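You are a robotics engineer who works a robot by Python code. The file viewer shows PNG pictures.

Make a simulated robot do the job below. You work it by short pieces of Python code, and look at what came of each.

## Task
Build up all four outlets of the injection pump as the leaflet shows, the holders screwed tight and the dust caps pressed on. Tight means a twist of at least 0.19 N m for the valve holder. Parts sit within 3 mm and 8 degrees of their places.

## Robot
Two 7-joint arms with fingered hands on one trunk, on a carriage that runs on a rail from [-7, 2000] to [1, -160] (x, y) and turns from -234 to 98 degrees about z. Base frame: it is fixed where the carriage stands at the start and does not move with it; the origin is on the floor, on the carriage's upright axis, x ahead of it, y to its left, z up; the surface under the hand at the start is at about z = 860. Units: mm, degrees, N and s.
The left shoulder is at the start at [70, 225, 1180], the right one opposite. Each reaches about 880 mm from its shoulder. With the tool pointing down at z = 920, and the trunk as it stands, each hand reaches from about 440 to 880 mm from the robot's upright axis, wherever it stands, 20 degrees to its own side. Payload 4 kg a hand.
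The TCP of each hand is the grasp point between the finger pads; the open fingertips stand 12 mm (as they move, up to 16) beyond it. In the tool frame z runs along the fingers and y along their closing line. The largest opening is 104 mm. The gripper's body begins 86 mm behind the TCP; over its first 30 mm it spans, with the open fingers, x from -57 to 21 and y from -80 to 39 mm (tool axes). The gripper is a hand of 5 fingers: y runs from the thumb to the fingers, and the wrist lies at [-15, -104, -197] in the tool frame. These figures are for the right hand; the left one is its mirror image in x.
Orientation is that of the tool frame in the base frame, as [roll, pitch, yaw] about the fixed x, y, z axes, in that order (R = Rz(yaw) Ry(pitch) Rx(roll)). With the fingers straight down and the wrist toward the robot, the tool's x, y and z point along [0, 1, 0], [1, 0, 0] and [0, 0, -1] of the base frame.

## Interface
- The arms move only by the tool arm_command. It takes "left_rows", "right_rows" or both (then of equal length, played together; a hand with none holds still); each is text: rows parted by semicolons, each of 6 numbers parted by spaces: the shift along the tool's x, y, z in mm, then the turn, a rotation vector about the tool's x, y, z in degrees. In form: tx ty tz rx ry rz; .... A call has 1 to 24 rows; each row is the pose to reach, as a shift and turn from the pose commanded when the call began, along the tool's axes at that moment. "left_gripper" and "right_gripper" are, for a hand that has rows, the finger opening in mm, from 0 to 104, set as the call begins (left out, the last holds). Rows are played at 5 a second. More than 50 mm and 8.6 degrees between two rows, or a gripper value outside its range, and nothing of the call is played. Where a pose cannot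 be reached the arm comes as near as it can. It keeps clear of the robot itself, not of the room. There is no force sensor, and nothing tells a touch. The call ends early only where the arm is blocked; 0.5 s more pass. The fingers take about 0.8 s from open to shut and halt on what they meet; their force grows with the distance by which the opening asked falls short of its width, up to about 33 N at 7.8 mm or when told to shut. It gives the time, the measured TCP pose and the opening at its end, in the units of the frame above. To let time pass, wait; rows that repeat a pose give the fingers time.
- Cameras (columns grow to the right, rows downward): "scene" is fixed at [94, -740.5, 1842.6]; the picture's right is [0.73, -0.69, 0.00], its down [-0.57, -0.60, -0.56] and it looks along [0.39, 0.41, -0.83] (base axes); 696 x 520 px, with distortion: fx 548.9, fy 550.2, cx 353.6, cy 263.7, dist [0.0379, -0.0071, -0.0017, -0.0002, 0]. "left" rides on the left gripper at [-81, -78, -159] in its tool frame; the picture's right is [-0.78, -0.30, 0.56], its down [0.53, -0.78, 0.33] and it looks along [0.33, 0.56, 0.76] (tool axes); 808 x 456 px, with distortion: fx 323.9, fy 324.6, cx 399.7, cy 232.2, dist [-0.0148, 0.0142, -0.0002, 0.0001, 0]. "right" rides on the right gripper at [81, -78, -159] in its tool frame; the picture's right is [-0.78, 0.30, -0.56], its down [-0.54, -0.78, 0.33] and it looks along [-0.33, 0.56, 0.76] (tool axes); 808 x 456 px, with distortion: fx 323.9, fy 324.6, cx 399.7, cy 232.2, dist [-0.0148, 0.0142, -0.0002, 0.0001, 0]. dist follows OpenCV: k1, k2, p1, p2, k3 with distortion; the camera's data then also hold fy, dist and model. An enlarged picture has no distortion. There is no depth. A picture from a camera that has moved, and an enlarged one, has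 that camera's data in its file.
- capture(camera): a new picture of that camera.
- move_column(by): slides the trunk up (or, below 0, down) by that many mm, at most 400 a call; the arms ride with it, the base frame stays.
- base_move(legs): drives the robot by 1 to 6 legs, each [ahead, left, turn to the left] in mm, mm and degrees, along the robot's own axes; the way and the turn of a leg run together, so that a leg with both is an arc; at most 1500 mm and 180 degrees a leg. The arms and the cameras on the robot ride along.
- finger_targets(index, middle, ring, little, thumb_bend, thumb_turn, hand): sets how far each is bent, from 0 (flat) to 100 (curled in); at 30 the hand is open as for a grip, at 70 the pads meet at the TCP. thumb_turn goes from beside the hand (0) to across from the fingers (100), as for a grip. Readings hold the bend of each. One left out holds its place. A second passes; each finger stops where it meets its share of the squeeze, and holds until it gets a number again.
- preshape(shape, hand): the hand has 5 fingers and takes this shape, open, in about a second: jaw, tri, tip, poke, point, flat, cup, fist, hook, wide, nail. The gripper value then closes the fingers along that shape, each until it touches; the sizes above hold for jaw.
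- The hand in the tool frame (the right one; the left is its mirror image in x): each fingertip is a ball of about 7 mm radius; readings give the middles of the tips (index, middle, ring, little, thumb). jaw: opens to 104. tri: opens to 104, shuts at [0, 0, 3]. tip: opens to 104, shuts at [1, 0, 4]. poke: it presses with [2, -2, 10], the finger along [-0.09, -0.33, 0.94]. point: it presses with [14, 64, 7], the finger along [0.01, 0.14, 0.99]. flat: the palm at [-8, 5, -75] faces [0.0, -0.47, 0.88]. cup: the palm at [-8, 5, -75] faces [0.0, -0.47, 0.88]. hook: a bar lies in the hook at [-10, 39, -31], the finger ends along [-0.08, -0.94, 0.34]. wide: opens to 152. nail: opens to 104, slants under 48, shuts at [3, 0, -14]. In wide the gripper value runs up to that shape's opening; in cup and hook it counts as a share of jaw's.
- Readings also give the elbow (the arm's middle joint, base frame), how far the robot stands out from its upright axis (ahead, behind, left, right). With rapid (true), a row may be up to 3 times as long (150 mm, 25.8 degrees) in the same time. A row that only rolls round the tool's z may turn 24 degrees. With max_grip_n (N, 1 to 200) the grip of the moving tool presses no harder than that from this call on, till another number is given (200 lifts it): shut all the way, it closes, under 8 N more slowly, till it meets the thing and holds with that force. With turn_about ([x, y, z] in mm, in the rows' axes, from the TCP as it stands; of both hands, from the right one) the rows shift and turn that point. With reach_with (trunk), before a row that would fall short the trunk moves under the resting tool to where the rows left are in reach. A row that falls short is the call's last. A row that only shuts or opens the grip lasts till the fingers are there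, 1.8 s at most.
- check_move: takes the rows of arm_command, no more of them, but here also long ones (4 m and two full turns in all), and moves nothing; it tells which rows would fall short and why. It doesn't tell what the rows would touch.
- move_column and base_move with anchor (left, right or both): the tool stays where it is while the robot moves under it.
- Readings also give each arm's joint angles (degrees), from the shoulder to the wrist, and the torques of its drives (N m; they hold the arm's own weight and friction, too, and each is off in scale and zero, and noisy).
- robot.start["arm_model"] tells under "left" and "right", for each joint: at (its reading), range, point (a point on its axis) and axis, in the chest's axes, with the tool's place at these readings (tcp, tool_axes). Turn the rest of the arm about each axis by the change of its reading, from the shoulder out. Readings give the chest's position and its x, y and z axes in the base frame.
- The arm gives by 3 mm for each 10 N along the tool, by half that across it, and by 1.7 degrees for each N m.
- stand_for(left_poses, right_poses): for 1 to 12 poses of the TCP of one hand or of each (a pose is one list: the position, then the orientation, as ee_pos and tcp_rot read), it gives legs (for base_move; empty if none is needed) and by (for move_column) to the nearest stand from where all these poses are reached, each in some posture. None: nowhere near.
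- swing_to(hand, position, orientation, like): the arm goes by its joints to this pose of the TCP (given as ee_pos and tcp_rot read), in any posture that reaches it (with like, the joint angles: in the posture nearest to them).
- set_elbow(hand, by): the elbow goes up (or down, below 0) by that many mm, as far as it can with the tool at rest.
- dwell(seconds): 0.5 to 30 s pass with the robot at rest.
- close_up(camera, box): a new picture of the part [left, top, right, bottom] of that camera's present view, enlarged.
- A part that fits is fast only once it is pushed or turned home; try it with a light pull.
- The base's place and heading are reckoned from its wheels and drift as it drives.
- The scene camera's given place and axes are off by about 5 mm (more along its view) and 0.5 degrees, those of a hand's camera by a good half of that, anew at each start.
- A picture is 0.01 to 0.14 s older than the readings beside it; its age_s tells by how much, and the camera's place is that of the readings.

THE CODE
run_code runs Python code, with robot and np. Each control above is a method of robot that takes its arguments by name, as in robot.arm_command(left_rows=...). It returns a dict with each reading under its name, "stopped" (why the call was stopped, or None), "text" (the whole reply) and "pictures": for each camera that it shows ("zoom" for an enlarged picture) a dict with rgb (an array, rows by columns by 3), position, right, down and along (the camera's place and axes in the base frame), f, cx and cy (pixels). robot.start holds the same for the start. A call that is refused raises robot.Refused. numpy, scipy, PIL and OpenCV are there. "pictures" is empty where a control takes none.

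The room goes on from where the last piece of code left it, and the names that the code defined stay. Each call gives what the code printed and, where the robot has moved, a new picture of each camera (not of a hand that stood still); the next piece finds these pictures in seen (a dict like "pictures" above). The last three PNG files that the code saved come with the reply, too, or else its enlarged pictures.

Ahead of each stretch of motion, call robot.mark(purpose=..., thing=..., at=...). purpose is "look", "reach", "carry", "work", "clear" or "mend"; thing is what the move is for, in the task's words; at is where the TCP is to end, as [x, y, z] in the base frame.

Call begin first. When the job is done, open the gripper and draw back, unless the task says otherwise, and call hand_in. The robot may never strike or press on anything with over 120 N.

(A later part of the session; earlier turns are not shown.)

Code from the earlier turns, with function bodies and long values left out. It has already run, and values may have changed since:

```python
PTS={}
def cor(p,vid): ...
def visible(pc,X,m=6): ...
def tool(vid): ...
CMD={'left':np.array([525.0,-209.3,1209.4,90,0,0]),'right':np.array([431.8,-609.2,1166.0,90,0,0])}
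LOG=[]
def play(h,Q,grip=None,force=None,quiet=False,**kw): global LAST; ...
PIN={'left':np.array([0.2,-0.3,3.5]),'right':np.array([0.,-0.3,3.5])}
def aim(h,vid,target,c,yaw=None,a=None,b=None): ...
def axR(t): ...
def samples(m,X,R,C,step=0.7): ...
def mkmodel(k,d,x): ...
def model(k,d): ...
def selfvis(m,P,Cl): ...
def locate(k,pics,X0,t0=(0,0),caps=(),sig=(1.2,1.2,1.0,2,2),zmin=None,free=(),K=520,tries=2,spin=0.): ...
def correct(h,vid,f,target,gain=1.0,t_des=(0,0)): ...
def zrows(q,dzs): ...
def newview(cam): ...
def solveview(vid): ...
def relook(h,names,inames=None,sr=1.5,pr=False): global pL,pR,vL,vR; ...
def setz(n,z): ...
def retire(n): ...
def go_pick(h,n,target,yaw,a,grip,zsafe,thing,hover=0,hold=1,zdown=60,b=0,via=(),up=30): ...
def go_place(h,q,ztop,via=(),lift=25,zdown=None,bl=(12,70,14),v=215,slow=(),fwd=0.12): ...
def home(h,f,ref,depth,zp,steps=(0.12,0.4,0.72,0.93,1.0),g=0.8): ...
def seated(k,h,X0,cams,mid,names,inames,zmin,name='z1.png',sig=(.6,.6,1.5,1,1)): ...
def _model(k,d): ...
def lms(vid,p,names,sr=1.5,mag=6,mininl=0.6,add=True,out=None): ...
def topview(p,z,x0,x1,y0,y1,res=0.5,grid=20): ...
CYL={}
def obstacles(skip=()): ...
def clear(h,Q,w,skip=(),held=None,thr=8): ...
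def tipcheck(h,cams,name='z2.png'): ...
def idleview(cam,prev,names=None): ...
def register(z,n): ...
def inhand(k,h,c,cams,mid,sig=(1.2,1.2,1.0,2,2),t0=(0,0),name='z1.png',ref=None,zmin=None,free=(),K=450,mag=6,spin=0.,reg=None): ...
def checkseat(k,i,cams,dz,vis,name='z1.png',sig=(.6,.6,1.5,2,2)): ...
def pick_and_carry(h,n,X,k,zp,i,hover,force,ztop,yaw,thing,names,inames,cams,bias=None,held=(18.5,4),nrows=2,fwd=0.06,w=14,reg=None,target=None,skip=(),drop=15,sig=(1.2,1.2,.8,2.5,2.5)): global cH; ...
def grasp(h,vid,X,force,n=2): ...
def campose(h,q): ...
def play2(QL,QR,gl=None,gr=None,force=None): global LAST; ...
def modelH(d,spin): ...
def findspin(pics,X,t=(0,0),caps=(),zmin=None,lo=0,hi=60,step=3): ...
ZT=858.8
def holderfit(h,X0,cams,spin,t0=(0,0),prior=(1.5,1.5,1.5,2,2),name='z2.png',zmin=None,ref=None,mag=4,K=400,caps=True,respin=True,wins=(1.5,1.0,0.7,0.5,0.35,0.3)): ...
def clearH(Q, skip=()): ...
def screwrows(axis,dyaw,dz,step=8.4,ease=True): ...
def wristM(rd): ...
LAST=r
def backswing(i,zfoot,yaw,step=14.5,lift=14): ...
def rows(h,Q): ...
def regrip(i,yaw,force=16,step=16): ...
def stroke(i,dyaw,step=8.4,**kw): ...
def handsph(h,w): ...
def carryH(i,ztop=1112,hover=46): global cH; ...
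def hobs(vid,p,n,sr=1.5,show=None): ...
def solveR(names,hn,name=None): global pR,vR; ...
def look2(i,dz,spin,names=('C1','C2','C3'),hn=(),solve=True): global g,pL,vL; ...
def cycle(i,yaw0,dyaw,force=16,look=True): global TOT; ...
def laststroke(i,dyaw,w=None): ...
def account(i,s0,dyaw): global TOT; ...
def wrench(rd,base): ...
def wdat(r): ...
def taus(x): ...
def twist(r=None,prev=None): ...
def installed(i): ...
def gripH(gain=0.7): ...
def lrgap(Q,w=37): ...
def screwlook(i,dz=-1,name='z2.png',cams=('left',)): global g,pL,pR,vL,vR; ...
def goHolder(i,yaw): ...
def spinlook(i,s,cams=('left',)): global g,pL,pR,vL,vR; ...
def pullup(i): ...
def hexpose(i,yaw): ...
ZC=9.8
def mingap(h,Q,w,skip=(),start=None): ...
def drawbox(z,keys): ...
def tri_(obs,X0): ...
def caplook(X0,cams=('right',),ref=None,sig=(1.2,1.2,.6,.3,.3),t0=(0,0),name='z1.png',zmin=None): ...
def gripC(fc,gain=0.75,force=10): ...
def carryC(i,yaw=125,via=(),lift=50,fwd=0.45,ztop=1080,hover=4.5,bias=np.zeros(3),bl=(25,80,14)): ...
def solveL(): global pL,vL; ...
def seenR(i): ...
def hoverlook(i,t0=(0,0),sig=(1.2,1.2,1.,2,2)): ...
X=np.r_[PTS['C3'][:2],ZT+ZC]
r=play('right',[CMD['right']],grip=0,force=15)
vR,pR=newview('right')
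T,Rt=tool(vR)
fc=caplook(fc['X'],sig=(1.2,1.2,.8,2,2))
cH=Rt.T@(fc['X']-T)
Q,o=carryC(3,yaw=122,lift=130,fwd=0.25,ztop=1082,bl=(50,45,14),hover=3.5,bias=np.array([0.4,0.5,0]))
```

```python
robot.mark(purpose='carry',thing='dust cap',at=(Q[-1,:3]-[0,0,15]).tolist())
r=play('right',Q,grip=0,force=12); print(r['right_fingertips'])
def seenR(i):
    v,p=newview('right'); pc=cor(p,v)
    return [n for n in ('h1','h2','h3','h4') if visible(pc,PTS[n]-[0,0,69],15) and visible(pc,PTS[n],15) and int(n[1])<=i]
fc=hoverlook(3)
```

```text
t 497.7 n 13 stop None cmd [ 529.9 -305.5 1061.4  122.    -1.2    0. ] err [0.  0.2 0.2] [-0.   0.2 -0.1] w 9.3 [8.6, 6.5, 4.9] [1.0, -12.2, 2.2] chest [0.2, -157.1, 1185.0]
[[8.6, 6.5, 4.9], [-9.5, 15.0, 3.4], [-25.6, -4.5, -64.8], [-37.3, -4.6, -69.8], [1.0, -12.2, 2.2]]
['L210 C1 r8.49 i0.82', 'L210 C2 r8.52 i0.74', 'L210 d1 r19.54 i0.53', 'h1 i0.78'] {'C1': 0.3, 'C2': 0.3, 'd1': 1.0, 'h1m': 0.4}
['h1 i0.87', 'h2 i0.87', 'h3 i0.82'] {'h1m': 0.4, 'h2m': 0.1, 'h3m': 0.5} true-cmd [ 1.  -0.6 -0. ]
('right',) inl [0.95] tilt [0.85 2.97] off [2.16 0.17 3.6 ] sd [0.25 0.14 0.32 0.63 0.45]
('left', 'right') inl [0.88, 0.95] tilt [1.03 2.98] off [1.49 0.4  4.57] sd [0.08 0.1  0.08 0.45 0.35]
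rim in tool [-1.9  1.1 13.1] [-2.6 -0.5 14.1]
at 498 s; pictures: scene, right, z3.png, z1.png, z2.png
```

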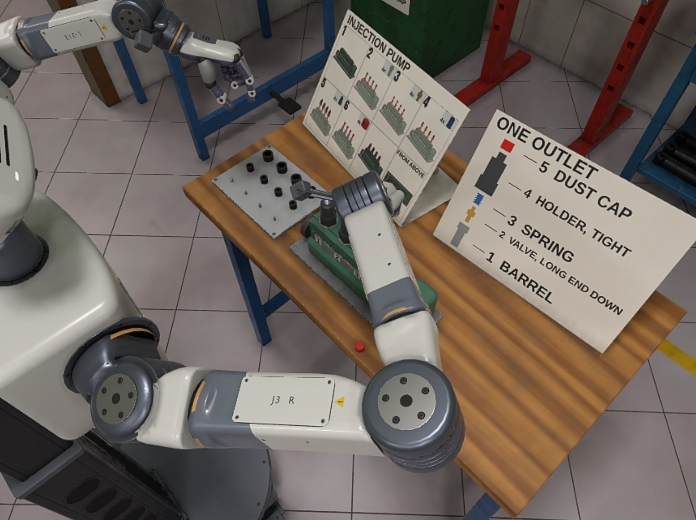

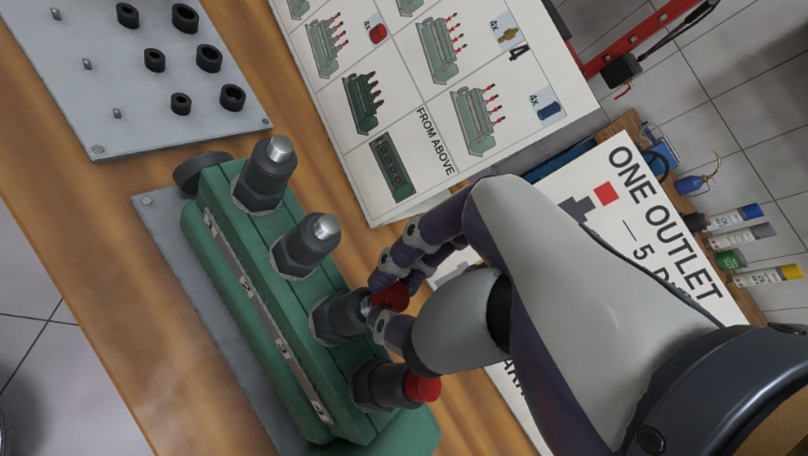

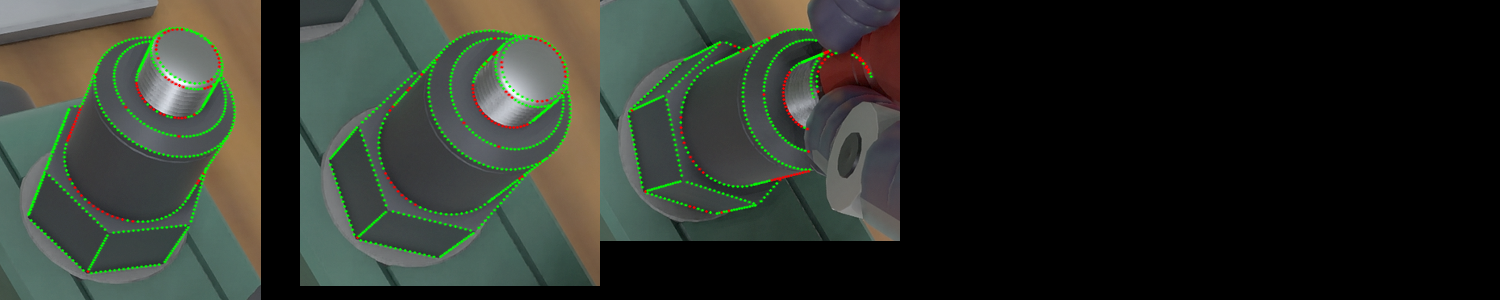

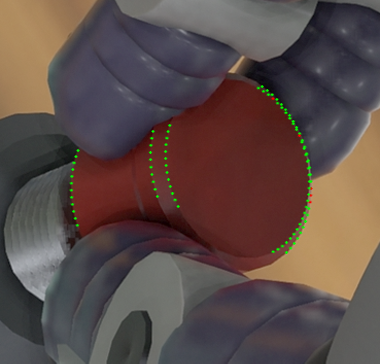

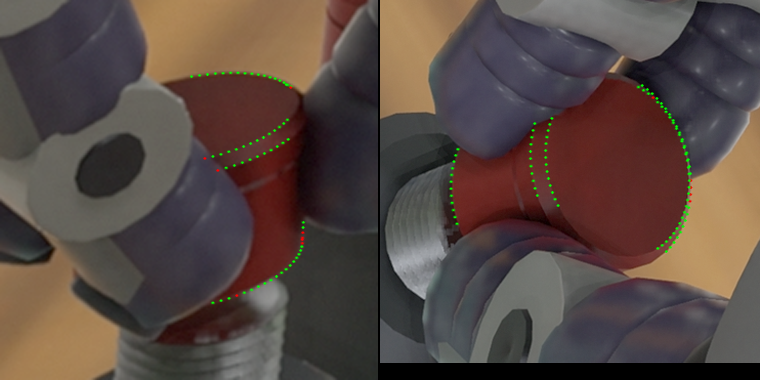

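```python
def levelC(i,fc,h=1.2,dxy=(0,0)):
    global cH
    q,c=correct('right',vR,fc,PTS['h%d'%i]+[dxy[0],dxy[1],h],gain=1.0); print(q-CMD['right'])
    q0=CMD['right'].copy(); Q=np.array([q0+(q-q0)*np.array([u,u,w,u,u,u]) for u,w in ((.5,.2),(.95,.7),(1,1))])
    r=play('right',Q); cH=c
    return hoverlook(i,sig=(1,1,1,1.5,1.5))
fc=levelC(3,fc)
```

```text
[-2.2 -0.2 -3.5  0.  -2.  -2.5]
t 498.7 n 3 stop None cmd [ 527.7 -305.7 1057.9  122.    -3.2   -2.5] err [ 0.5 -0.6 -0.6] [-0.1  0.2  0.1] w 8.5 [8.6, 6.5, 4.9] [0.1, -13.4, 3.3] chest [0.3, -157.1, 1185.0]
['L212 C1 r8.51 i0.74', 'L212 C2 r8.50 i0.75', 'L212 d1 r19.56 i0.55', 'h1 i0.77'] {'C1': 0.4, 'C2': 0.2, 'd1': 0.8, 'h1m': 0.5}
['h1 i0.90', 'h2 i0.85', 'h3 i0.75'] {'h1m': 0.2, 'h2m': 0.1, 'h3m': 0.8} true-cmd [1.9 0.1 0.2]
('right',) inl [0.92] tilt [-2.29 -1.48] off [ 1.83 -0.18  0.36] sd [0.25 0.12 0.29 0.48 0.33]
('left', 'right') inl [0.59, 0.95] tilt [-2.62 -1.41] off [ 1.33 -0.14  0.93] sd [0.07 0.1  0.09 0.39 0.29]
rim in tool [-2.7  1.  13.6] [-1.9  1.1 13.1]
at 499 s; pictures: scene, right, z3.png, z1.png, z2.png
```

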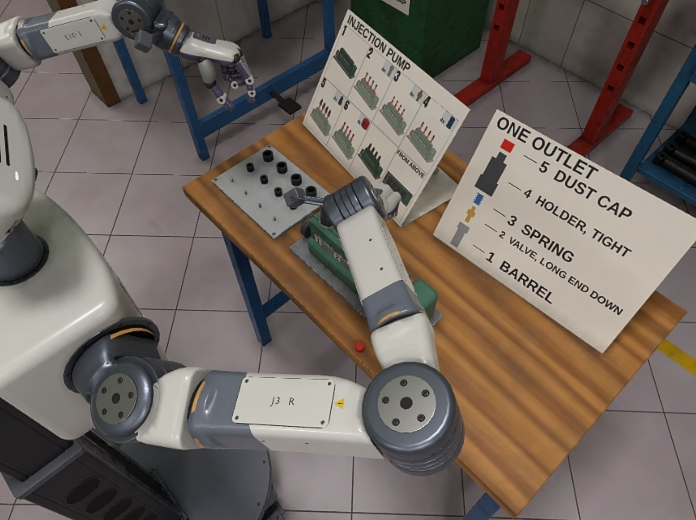

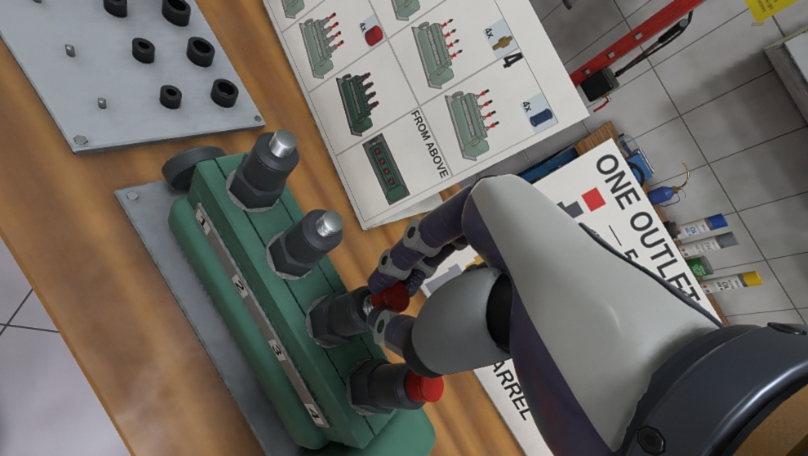

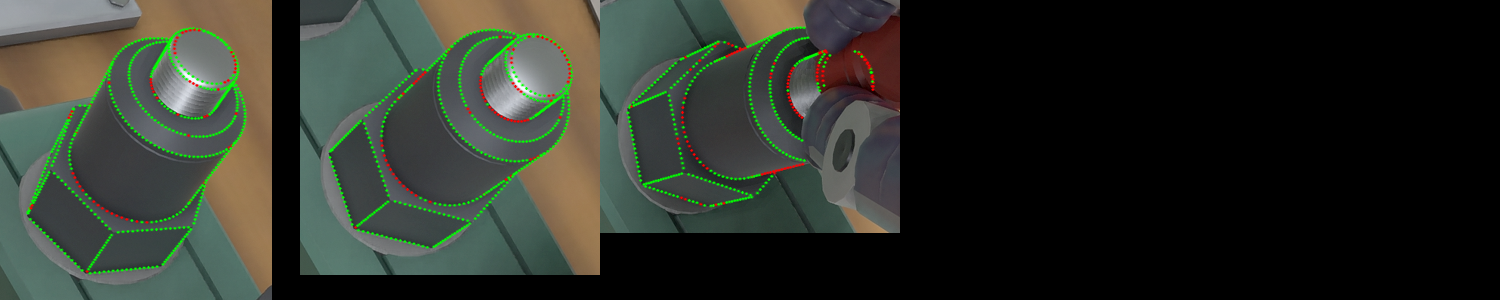

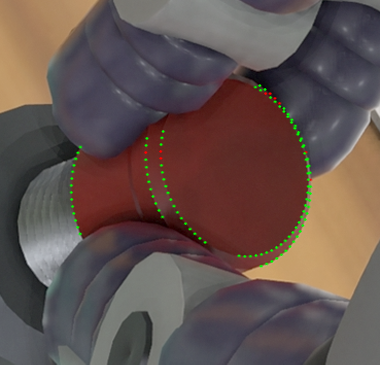

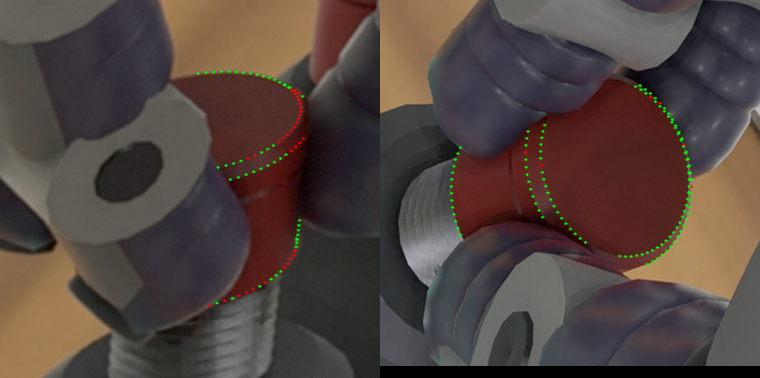

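```python
q,c=correct('right',vR,fc,PTS['h3']+[-0.2,0,1.0],gain=0.6); print(q-CMD['right']); cH=c
r=play('right',zrows(q,np.array([0,-1.2,-4,-7,-8.5])))
print(wristM(LAST)[0],r['right_fingertips'])
fc=hoverlook(3,sig=(1,1,2.,2.5,2.5))
```

```text
[-1.3 -0.2  0.2  0.  -0.1  1.8]
t 500.0 n 5 stop None cmd [ 526.4 -305.9 1049.6  122.    -3.3   -0.7] err [1.6 0.9 0.5] [-0.2 -0.  -0.1] w 8.4 [8.6, 6.5, 4.9] [-0.7, -12.8, 2.8] chest [0.4, -157.1, 1185.0]
[-0.7  0.1 -0. ] [[8.6, 6.5, 4.9], [-9.5, 15.0, 3.4], [-25.6, -4.5, -64.8], [-37.3, -4.6, -69.8], [-0.7, -12.8, 2.8]]
['L214 C1 r8.49 i0.79', 'L214 C2 r8.50 i0.75', 'L214 d1 r19.55 i0.56', 'h1 i0.79'] {'C1': 0.4, 'C2': 0.1, 'd1': 1.1, 'h1m': 0.6}
['h1 i0.90', 'h2 i0.86', 'h3 i0.80'] {'h1m': 0.6, 'h2m': 0.4, 'h3m': 1.0} true-cmd [1.8 0.1 1.8]
('right',) inl [0.93] tilt [-0.52 -1.29] off [ 0.23 -0.27 -6.19] sd [0.29 0.14 0.34 0.63 0.43]
('left', 'right') inl [0.69, 0.93] tilt [-0.71 -1.04] off [-0.37 -0.14 -5.44] sd [0.08 0.1  0.09 0.44 0.32]
rim in tool [-2.8  0.9 13.2] [-2.7  1.  13.6]
at 500 s; pictures: scene, right, z3.png, z1.png, z2.png
```

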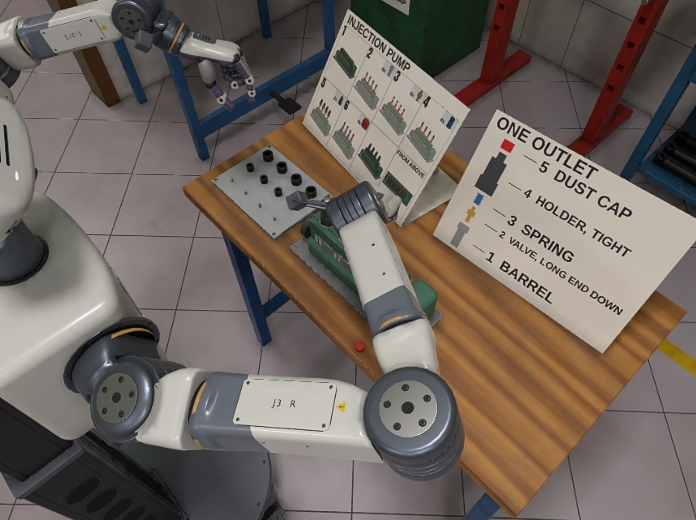

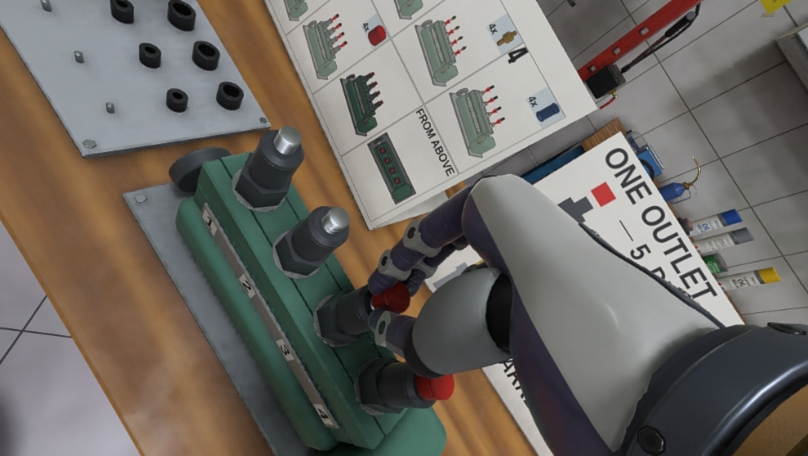

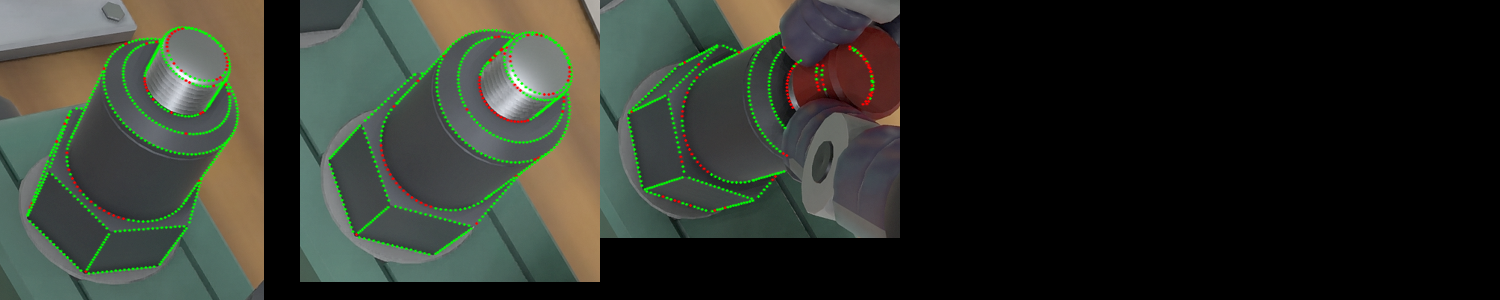

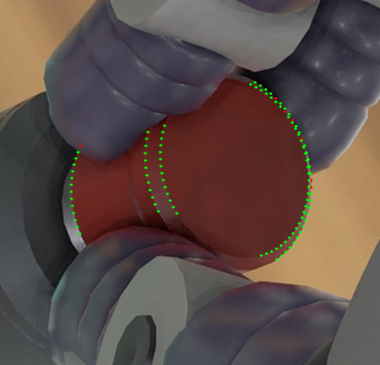

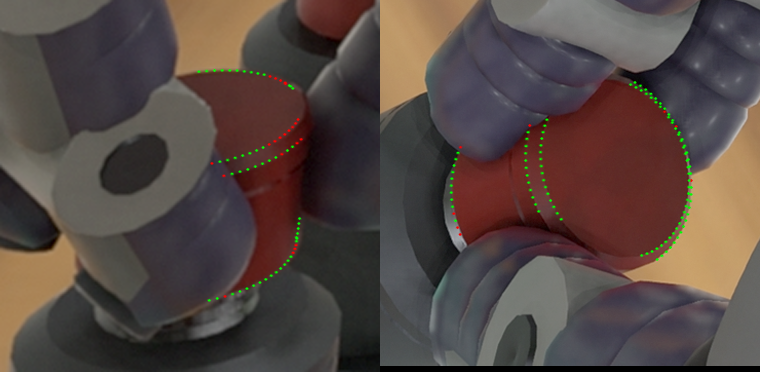

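```python
def pressC(i,fc,give=7.0,force=16):
    q=CMD['right'].copy(); d=-(fc['X'][2]-PTS['h%d'%i][2]+11.0)-give
    robot.mark(purpose='work',thing='dust cap',at=(q[:3]+[0,0,d+give]).tolist())
    r=play('right',zrows(q,np.array([.08,.3,.55,.78,.93,1])*d),grip=0,force=force)
    print(wristM(LAST)[0],r['right_fingertips'])
    return hoverlook(i,sig=(1,1,2.,2,2))
fc=pressC(3,fc)
```

```text
t 501.4 n 6 stop None cmd [ 526.4 -305.9 1037.   122.    -3.3   -0.7] err [1.7 1.4 6.6] [ 0.3 -0.4  0. ] w 9.5 [8.6, 4.3, 3.0] [-0.8, -11.8, 2.4] chest [-1.8, -156.9, 1186.2]
[ 0.5  0.5 -0.4] [[8.6, 4.3, 3.0], [-8.3, 13.3, 3.3], [-25.6, -4.5, -64.8], [-37.3, -4.6, -69.8], [-0.8, -11.8, 2.4]]
['L216 C1 r8.49 i0.74', 'L216 C2 r8.49 i0.73', 'L216 d1 r19.50 i0.54', 'h1 i0.81'] {'C1': 0.1, 'C2': 0.5, 'd1': 1.2, 'h1m': 0.6}
['h1 i0.82', 'h2 i0.83', 'h3 i0.77'] {'h1m': 2.3, 'h2m': 0.5, 'h3m': 2.3} true-cmd [2.2 0.8 6.4]
('right',) inl [0.9] tilt [-0.09 -0.93] off [  0.71   0.37 -12.67] sd [0.31 0.16 0.36 0.7  0.44]
('left', 'right') inl [0.87, 0.83] tilt [-0.26 -0.4 ] off [ -0.53   0.65 -11.19] sd [0.09 0.12 0.09 0.48 0.32]
rim in tool [-2.5  0.5 10.9] [-2.7  1.  13.6]
at 501 s; pictures: scene, right, z3.png, z1.png, z2.png
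```

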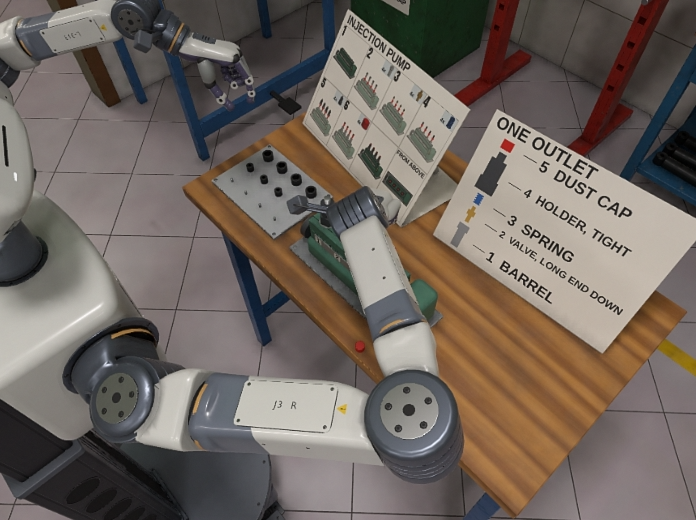

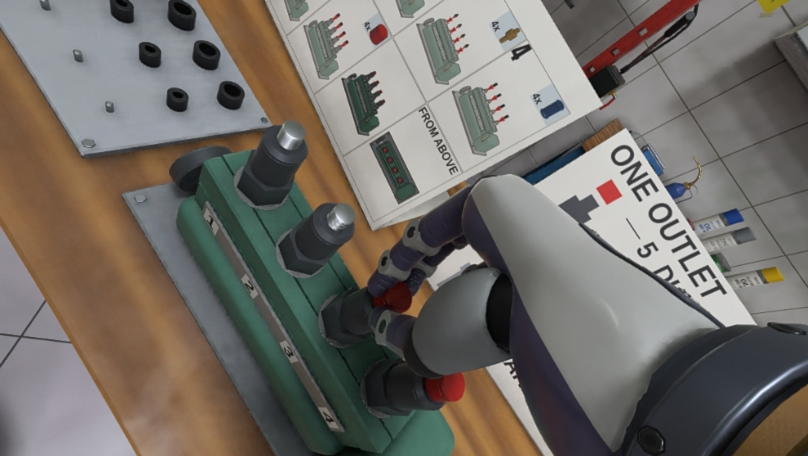

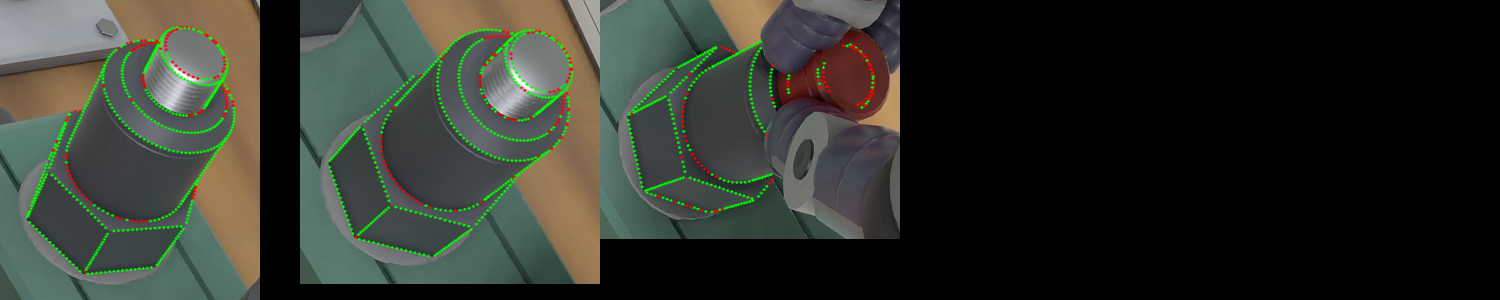

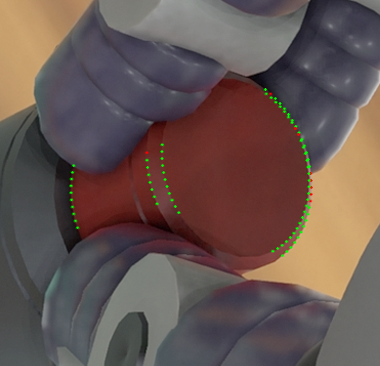

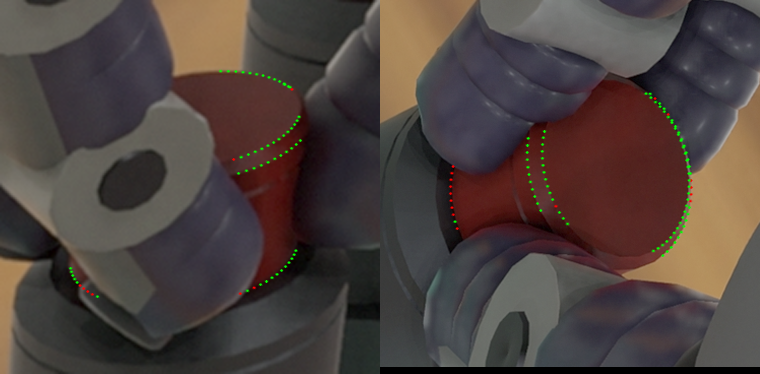

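```python
def pullC(i,unload,rise=7.0):
    r=play('right',zrows(CMD['right'],np.array([0.5,1])*unload),quiet=True)
    r=play('right',zrows(CMD['right'],np.array([0,0.12,0.4,0.75,1])*rise),grip=0,force=3)
    print(wristM(LAST)[0],r['right_fingertips'])
    solveL(); solveR([],seenR(i))
    f=caplook(PTS['h%d'%i]+[0,0,-9],('left','right'),ref=PTS['h%d'%i],sig=(.8,.8,2.8,1.5,1.5),name='z2.png'); T,Rt=tool(vR); print('rim in tool',Rt.T@(f['X']-T)); return f
f=pullC(3,5.5,7.5)
```

```text
t 503.3 n 5 stop None cmd [ 526.4 -305.9 1050.   122.    -3.3   -0.7] err [ 0.2  0.3 -0.9] [0.  0.3 0. ] w 10.1 [8.5, 7.9, 3.9] [-1.3, -14.2, 4.1] chest [0.9, -156.2, 1186.7]
[-0.6  0.4 -0.2] [[8.5, 7.9, 3.9], [-10.0, 14.7, 3.3], [-24.9, -6.1, -61.9], [-36.4, -6.6, -66.9], [-1.3, -14.2, 4.1]]
['L218 C1 r8.49 i0.84', 'L218 C2 r8.50 i0.75', 'L218 d1 r19.55 i0.54', 'h1 i0.77'] {'C1': 0.6, 'C2': 0.4, 'd1': 0.8, 'h1m': 0.6}
['h1 i0.88', 'h2 i0.87', 'h3 i0.71'] {'h1m': 0.8, 'h2m': 0.1, 'h3m': 1.2} true-cmd [ 1.6  0.2 -0.9]
('left', 'right') inl [0.91, 0.95] tilt [ 0.38 -0.36] off [-0.6   0.27 -8.31] sd [0.07 0.08 0.08 0.33 0.26]
rim in tool [-2.5  1.  13.7]
at 503 s; pictures: scene, right, z2.png
```

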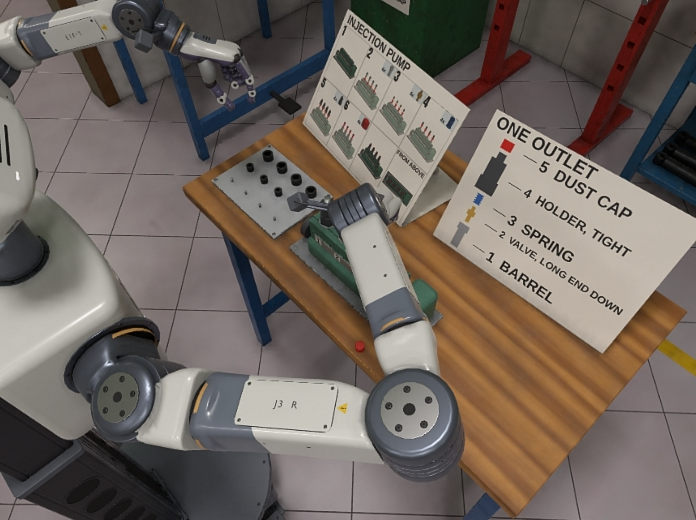

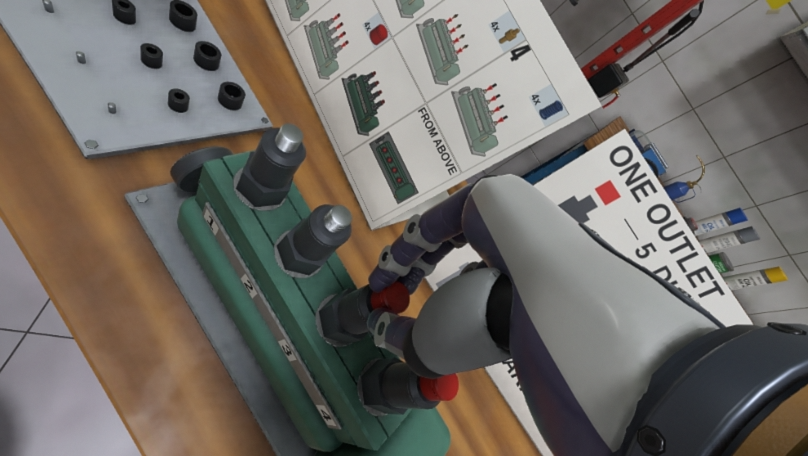

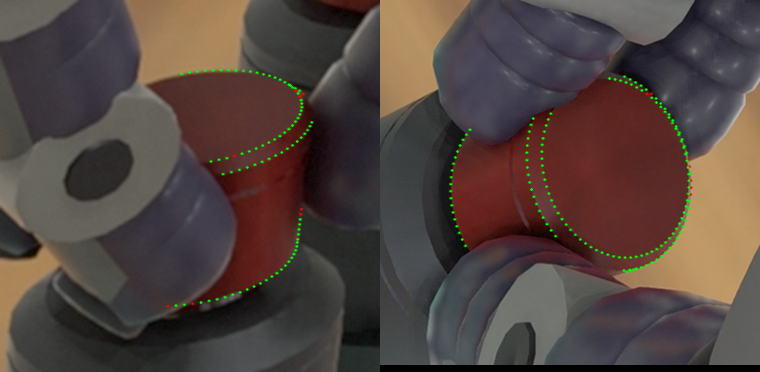

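```python
RL=[(q,r) for h,q,r in LOG if h=='right' and r['time']>482]
b1=np.mean([r['right_joint torques'] for q,r in RL if 483<r['time']<485],0); b2=np.mean([r['right_joint torques'] for q,r in RL if 498<r['time']<500.5],0)
for q,r in RL:
    if 483<r['time']<490 or r['time']>498:
        w,sd,e=wrench(r,b1 if r['time']<491 else b2)
        with np.printoptions(precision=1): print(r['time'],q[2].round(1),'give %.1f'%(r['right_ee_pos'][2]-q[2]),w[:3],w[3:].round(2))
```

```text
483.4 1058.0 give 0.6 [ 0.7  0.6 -0.1] [-0.1  0.1  0. ]
484.8 1048.7 give -0.2 [-0.7 -0.6  0.1] [ 0.1 -0.1 -0. ]
486.0 1040.7 give 4.8 [ 1.2  0.7 -5.6] [-0.   0.2  0.1]
486.9 1036.5 give 8.5 [  1.1   0.2 -11.1] [ 0.  -0.1 -0.1]
487.5 1043.8 give 2.0 [ 2.6  0.9 -1.1] [-0.2  0.8  0.4]
488.8 1047.0 give 0.1 [1.8 0.7 1.4] [-0.1  0.4  0.2]
489.7 1050.2 give -1.2 [2.8 0.  6.6] [-0.3  0.8  0.3]
498.7 1057.9 give -0.6 [-0.6 -0.9  0.9] [ 0.1 -0.1 -0. ]
500.0 1049.6 give 0.5 [ 0.6  0.9 -0.9] [-0.1  0.1  0. ]
501.4 1037.0 give 6.6 [ -0.7   0.8 -12.7] [ 0.5 -0.1  0.3]
502.0 1042.5 give 1.5 [ 1.3  1.2 -1.5] [-0.2  0.7  0.3]
503.3 1050.0 give -0.9 [-0.8 -1.1  2. ] [0.3 0.3 0.3]
at 503 s; pictures: none, as the robot has not moved
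```

```python
q=aim('right',vR,PTS['h3']+[0,0,-10.9],np.array([0.0,0.0,15.0])); print(q-CMD['right'])
robot.mark(purpose='mend',thing='dust cap',at=q[:3].tolist())
q0=CMD['right'].copy()
r=play('right',[q0,q0+(q-q0)*0.7,q],grip=26)
solveL(); solveR([],seenR(3))
f=caplook(PTS['h3']+[0,0,-10.5],('left','right'),ref=PTS['h3'],sig=(.8,.8,2.,1.5,1.5),name='z2.png'); T,Rt=tool(vR); print('rim in tool',Rt.T@(f['X']-T))
```

```text
[ 2.7 -1.9 -1.2  0.   0.   0. ]
t 504.8 n 3 stop None cmd [ 529.1 -307.8 1048.8  122.    -3.3   -0.7] err [0.8 1.8 0.3] [ 0.1  0.1 -0.1] w 26.3 [9.6, 19.5, 4.2] [-0.1, -21.4, 3.0] chest [0.7, -156.3, 1186.7]
['L220 C1 r8.48 i0.82', 'L220 C2 r8.50 i0.74', 'L220 d1 r19.53 i0.57', 'h1 i0.79'] {'C1': 0.6, 'C2': 0.4, 'd1': 1.0, 'h1m': 0.6}
['h1 i0.89', 'h2 i0.87', 'h3 i0.70'] {'h1m': 0.6, 'h2m': 0.0, 'h3m': 0.3} true-cmd [1.  1.2 0.9]
('left', 'right') inl [0.52, 0.91] tilt [-0.16  0.46] off [ -0.6   -0.19 -11.06] sd [0.06 0.05 0.05 0.22 0.24]
rim in tool [-1.  -0.8 16.9]
at 505 s; pictures: scene, right, z2.png
```

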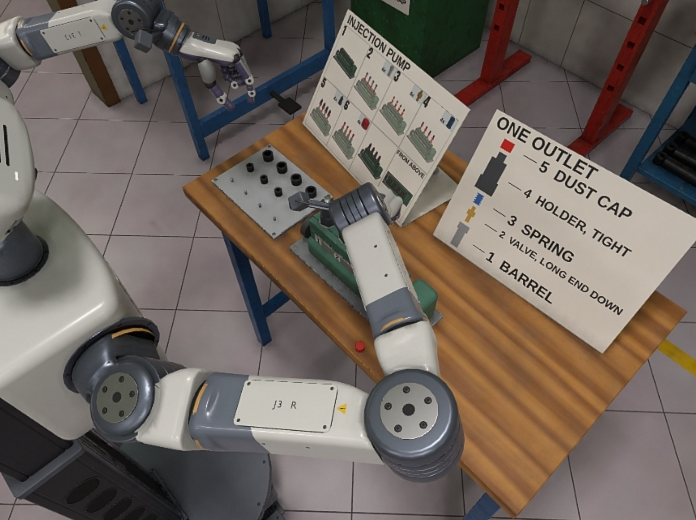

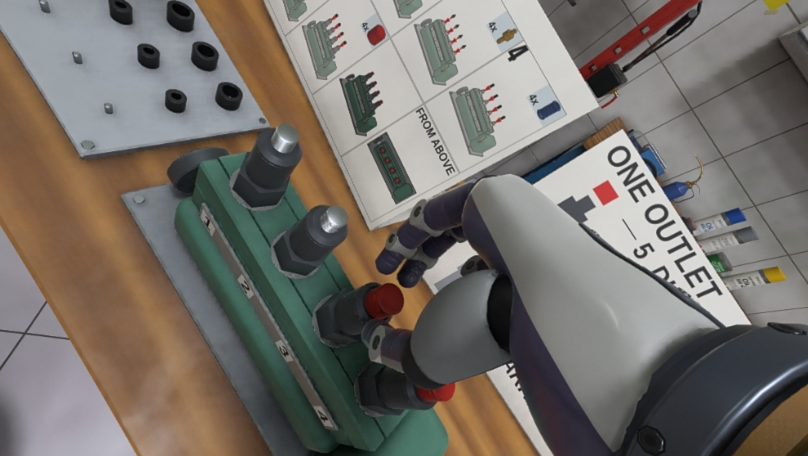

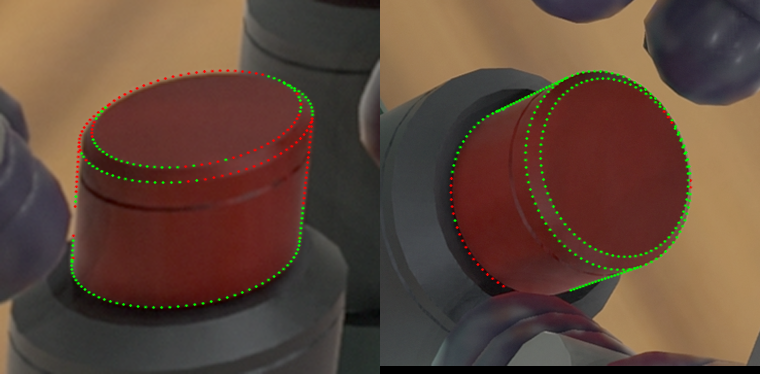

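```python
q=CMD['right'].copy(); q[:3]+=[0.3,-0.9,-2.2]
r=play('right',[q,q,q],grip=0,force=20); print(r['right_fingertips'])
solveL(); solveR([],seenR(3))
f=caplook(PTS['h3']+[0,0,-10.8],('left','right'),ref=PTS['h3'],sig=(.8,.8,1.,1.5,1.5),name='z2.png'); T,Rt=tool(vR); print('rim in tool',Rt.T@(f['X']-T))
```

```text
t 505.8 n 3 stop None cmd [ 529.4 -308.7 1046.6  122.    -3.3   -0.7] err [0.9 1.2 1.5] [ 0.1  0.1 -0.1] w 11.3 [8.6, 12.7, 3.9] [1.5, -13.0, 3.4] chest [0.7, -156.1, 1186.7]
[[8.6, 12.7, 3.9], [-9.0, 12.3, 4.3], [-24.5, -7.0, -56.3], [-36.7, -7.6, -62.3], [1.5, -13.0, 3.4]]
['L222 C1 r8.49 i0.80', 'L222 C2 r8.48 i0.77', 'L222 d1 r19.53 i0.56', 'h1 i0.79'] {'C1': 0.6, 'C2': 0.2, 'd1': 0.8, 'h1m': 0.5}
['h1 i0.87', 'h2 i0.89', 'h3 i0.75'] {'h1m': 0.3, 'h2m': 0.2, 'h3m': 0.3} true-cmd [1.4 1.1 1. ]
('left', 'right') inl [0.68, 0.95] tilt [-0.65 -0.48] off [ -0.24  -0.32 -11.26] sd [0.07 0.05 0.07 0.25 0.31]
rim in tool [-0.1 -0.5 15.1]
at 506 s; pictures: scene, right, z2.png
```

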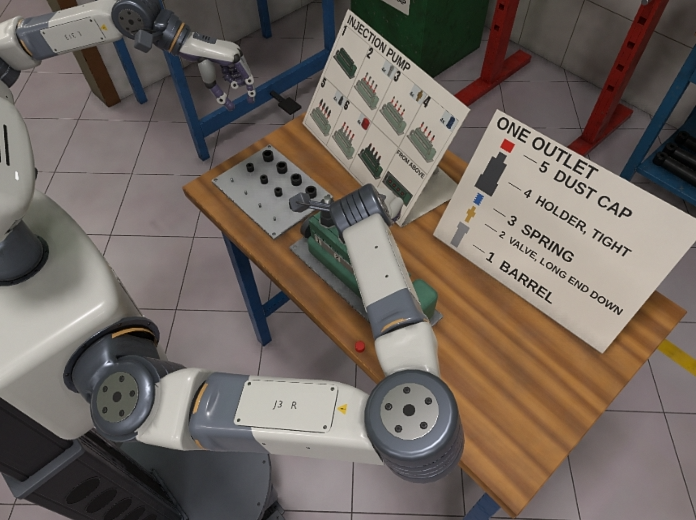

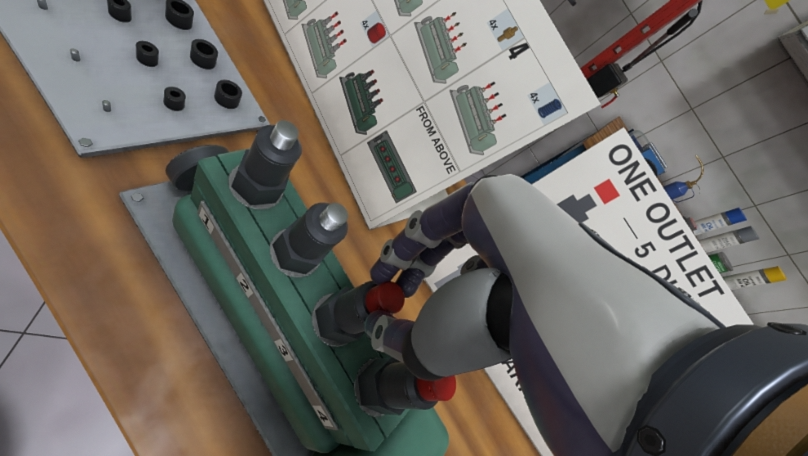

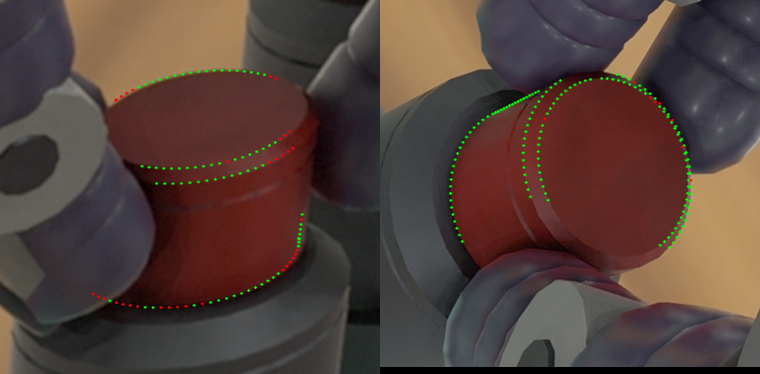

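```python
b0=np.array(LAST['right_joint torques'])
robot.mark(purpose='work',thing='dust cap',at=CMD['right'][:3].tolist())
r=play('right',zrows(CMD['right'],np.array([-1.5,-4.5,-7.5,-9.5,-10])))
print(wrench(LAST,b2)[0][:3],r['right_fingertips'])
solveL(); solveR([],seenR(3))
f=caplook(PTS['h3']+[0,0,-11.3],('left','right'),ref=PTS['h3'],sig=(.8,.8,1.,1.5,1.5),name='z2.png'); T,Rt=tool(vR); print('rim in tool',Rt.T@(f['X']-T))
```

```text
t 507.2 n 5 stop None cmd [ 529.4 -308.7 1036.6  122.    -3.3   -0.7] err [0.7 2.6 7.9] [ 0.3 -0.5  0.1] w 11.6 [8.0, 11.9, 2.0] [-0.3, -12.7, 2.4] chest [-1.4, -156.4, 1186.9]
[  0.6  -0.9 -11.5] [[8.0, 11.9, 2.0], [-9.3, 11.2, 3.2], [-25.4, -5.2, -64.9], [-36.8, -5.7, -70.3], [-0.3, -12.7, 2.4]]
['L224 C1 r8.47 i0.80', 'L224 C2 r8.49 i0.72', 'L224 d1 r19.48 i0.55', 'h1 i0.80'] {'C1': 0.3, 'C2': 0.6, 'd1': 0.9, 'h1m': 0.8}
['h1 i0.61', 'h2 i0.55', 'h3 i0.63'] {'h1m': 5.8, 'h2m': 0.8, 'h3m': 3.4} true-cmd [1.7 1.8 6.6]
('left', 'right') inl [0.62, 0.82] tilt [0.22 1.31] off [ -0.74   0.8  -11.37] sd [0.09 0.06 0.07 0.26 0.28]
rim in tool [ 0.6 -0.8 10.7]
at 507 s; pictures: scene, z2.png
```

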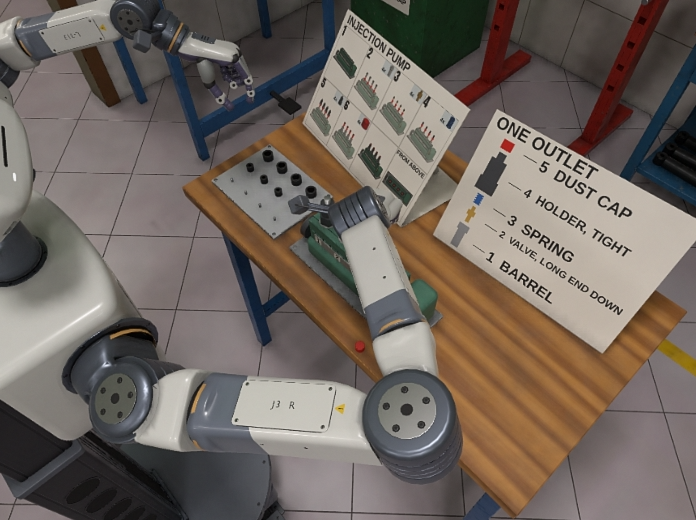

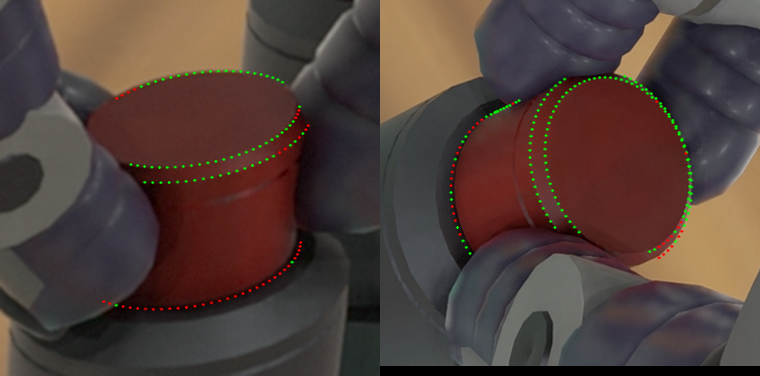

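```python
f=pullC(3,6.5,7.5); print(wrench(LAST,b2)[0][:3])
```

```text
t 509.0 n 5 stop None cmd [ 529.4 -308.7 1050.6  122.    -3.3   -0.7] err [ 0.8  1.1 -2.5] [0.1 0.2 0. ] w 10.2 [8.7, 13.7, 4.8] [0.5, -15.4, 3.4] chest [0.6, -156.6, 1184.4]
[-0.9  0.1 -0.1] [[8.7, 13.7, 4.8], [-8.3, 12.0, 4.2], [-25.3, -5.9, -62.0], [-36.7, -6.9, -66.9], [0.5, -15.4, 3.4]]
['L226 C1 r8.49 i0.79', 'L226 C2 r8.49 i0.76', 'L226 d1 r19.50 i0.49', 'h1 i0.78'] {'C1': 0.7, 'C2': 0.4, 'd1': 1.0, 'h1m': 0.6}
['h1 i0.85', 'h2 i0.86', 'h3 i0.73'] {'h1m': 0.8, 'h2m': 0.1, 'h3m': 1.1} true-cmd [ 1.2  0.9 -1.9]
('left', 'right') inl [0.6, 0.97] tilt [ 0.02 -0.22] off [  0.15  -0.11 -11.01] sd [0.06 0.05 0.06 0.22 0.25]
rim in tool [-0.1  0.2 15.9]
[1.9 0.2 5.8]
at 509 s; pictures: scene, right, z2.png
```

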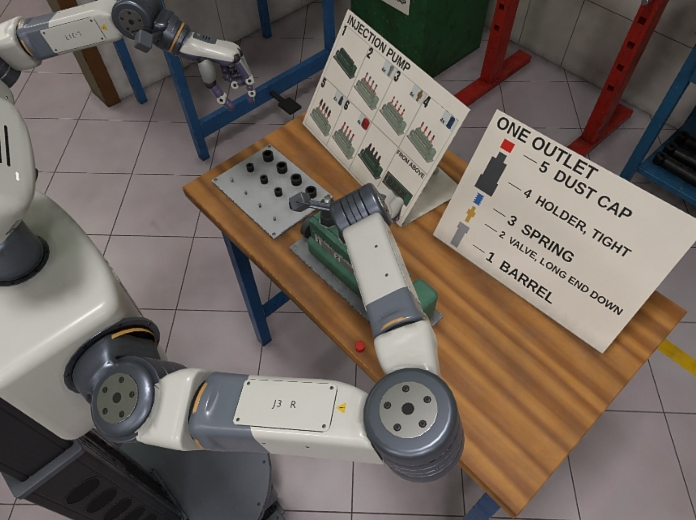

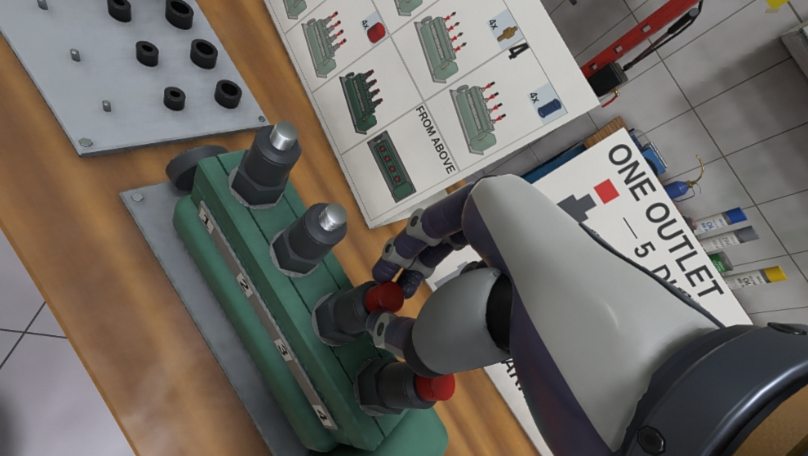

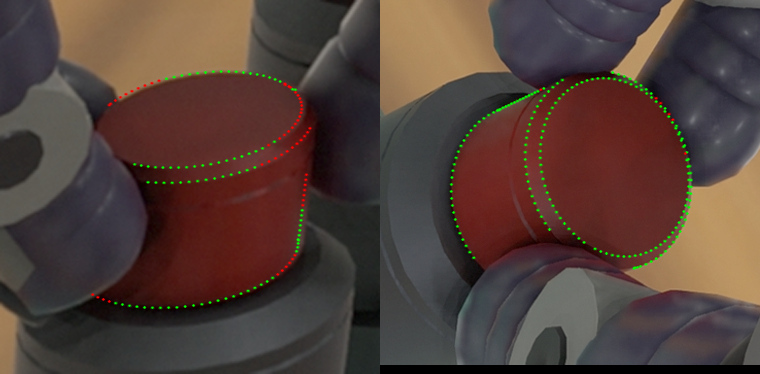

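```python
CYL['nip3']=(PTS['o3'][:2],9.5,1030,1048); CAPPED={3,4}
ZC=10.6; cC=np.array([0.3,0.0,4.0]); PIN['right']=cC.copy()
X=np.r_[PTS['C2'][:2],ZT+ZC]
Q=go_pick('right','C2',X+[-0.3,-1.0,-0.6],60,-1.2,32,1082,'dust cap',zdown=130,up=25,hold=1,via=[[500,-420,1070,85,-1.5,0]]); o=clear('right',Q,32,thr=22); print(Q)
```

```text
clearance: ['table-ttip 3.5@15.0', 'pbase-itip 18.2@15.0', 'gov-palm 18.9@15.0', 'lever-palm 18.1@15.0', 'nip4-itip 13.2@6.2', 'nip3-itip 5.5@0.0', 'C2-ttip 5.4@14.6', 'out3-ttip 11.9@0.0']
[[ 529.4 -308.7 1050.6  122.    -3.3   -0.7]
 [ 529.4 -308.7 1060.8  122.    -3.3   -0.7]
 [ 527.1 -317.2 1080.3  119.2   -3.2   -0.6]
 [ 521.1 -339.9 1078.6  111.6   -2.8   -0.5]
 [ 515.  -363.2 1076.1  103.9   -2.4   -0.3]
 [ 508.5 -386.2 1072.4   96.1   -2.1   -0.2]
 [ 501.3 -408.5 1065.4   88.4   -1.8   -0.1]
 [ 493.1 -429.7 1054.3   80.6   -1.5   -0. ]
 [ 483.5 -449.6 1037.5   72.9   -1.4   -0. ]
 [ 473.2 -468.2 1008.3   65.2   -1.3    0. ]
 [ 467.4 -478.7  968.3   61.    -1.2    0. ]
 [ 466.1 -481.   928.4   60.    -1.2    0. ]
 [ 466.1 -481.   898.6   60.    -1.2    0. ]
 [ 466.1 -481.   880.2   60.    -1.2    0. ]
 [ 466.1 -481.   873.2   60.    -1.2    0. ]]
at 509 s; pictures: scene
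```

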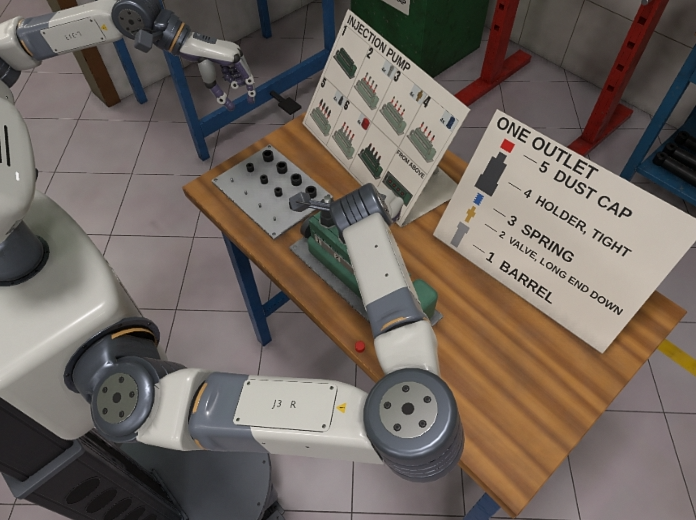

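```python
robot.mark(purpose='reach',thing='dust cap',at=Q[-1,:3].tolist())
r=play('right',Q,grip=32,force=9)
solveR(['C1'],[]); T,Rt=tool(vR)
fc=caplook(PTS['C2']-[0,0,14.6],sig=(1.5,1.5,.8,.3,.3)); print('cap in tool',Rt.T@(fc['X']+[0,0,ZC]-T))
```

```text
t 513.3 n 15 stop None cmd [ 466.1 -481.   873.2   60.    -1.2    0. ] err [-0.5  1.4  0.7] [-0.  -0.1  0. ] w 30.1 [9.7, 22.8, 4.4] [-0.1, -25.1, 3.3] chest [-0.7, -157.3, 1191.4]
['R228 C1 r8.41 i1.00'] {'C1': 0.8} true-cmd [0.6 0.6 0.6]
('right',) inl [0.98] tilt [-0.1  -0.04] off [-0.23 -0.16 -0.81] sd [0.05 0.15 0.22 0.13 0.12]
cap in tool [ 0.1 -0.8  4.8]
at 513 s; pictures: scene, right, z1.png
```

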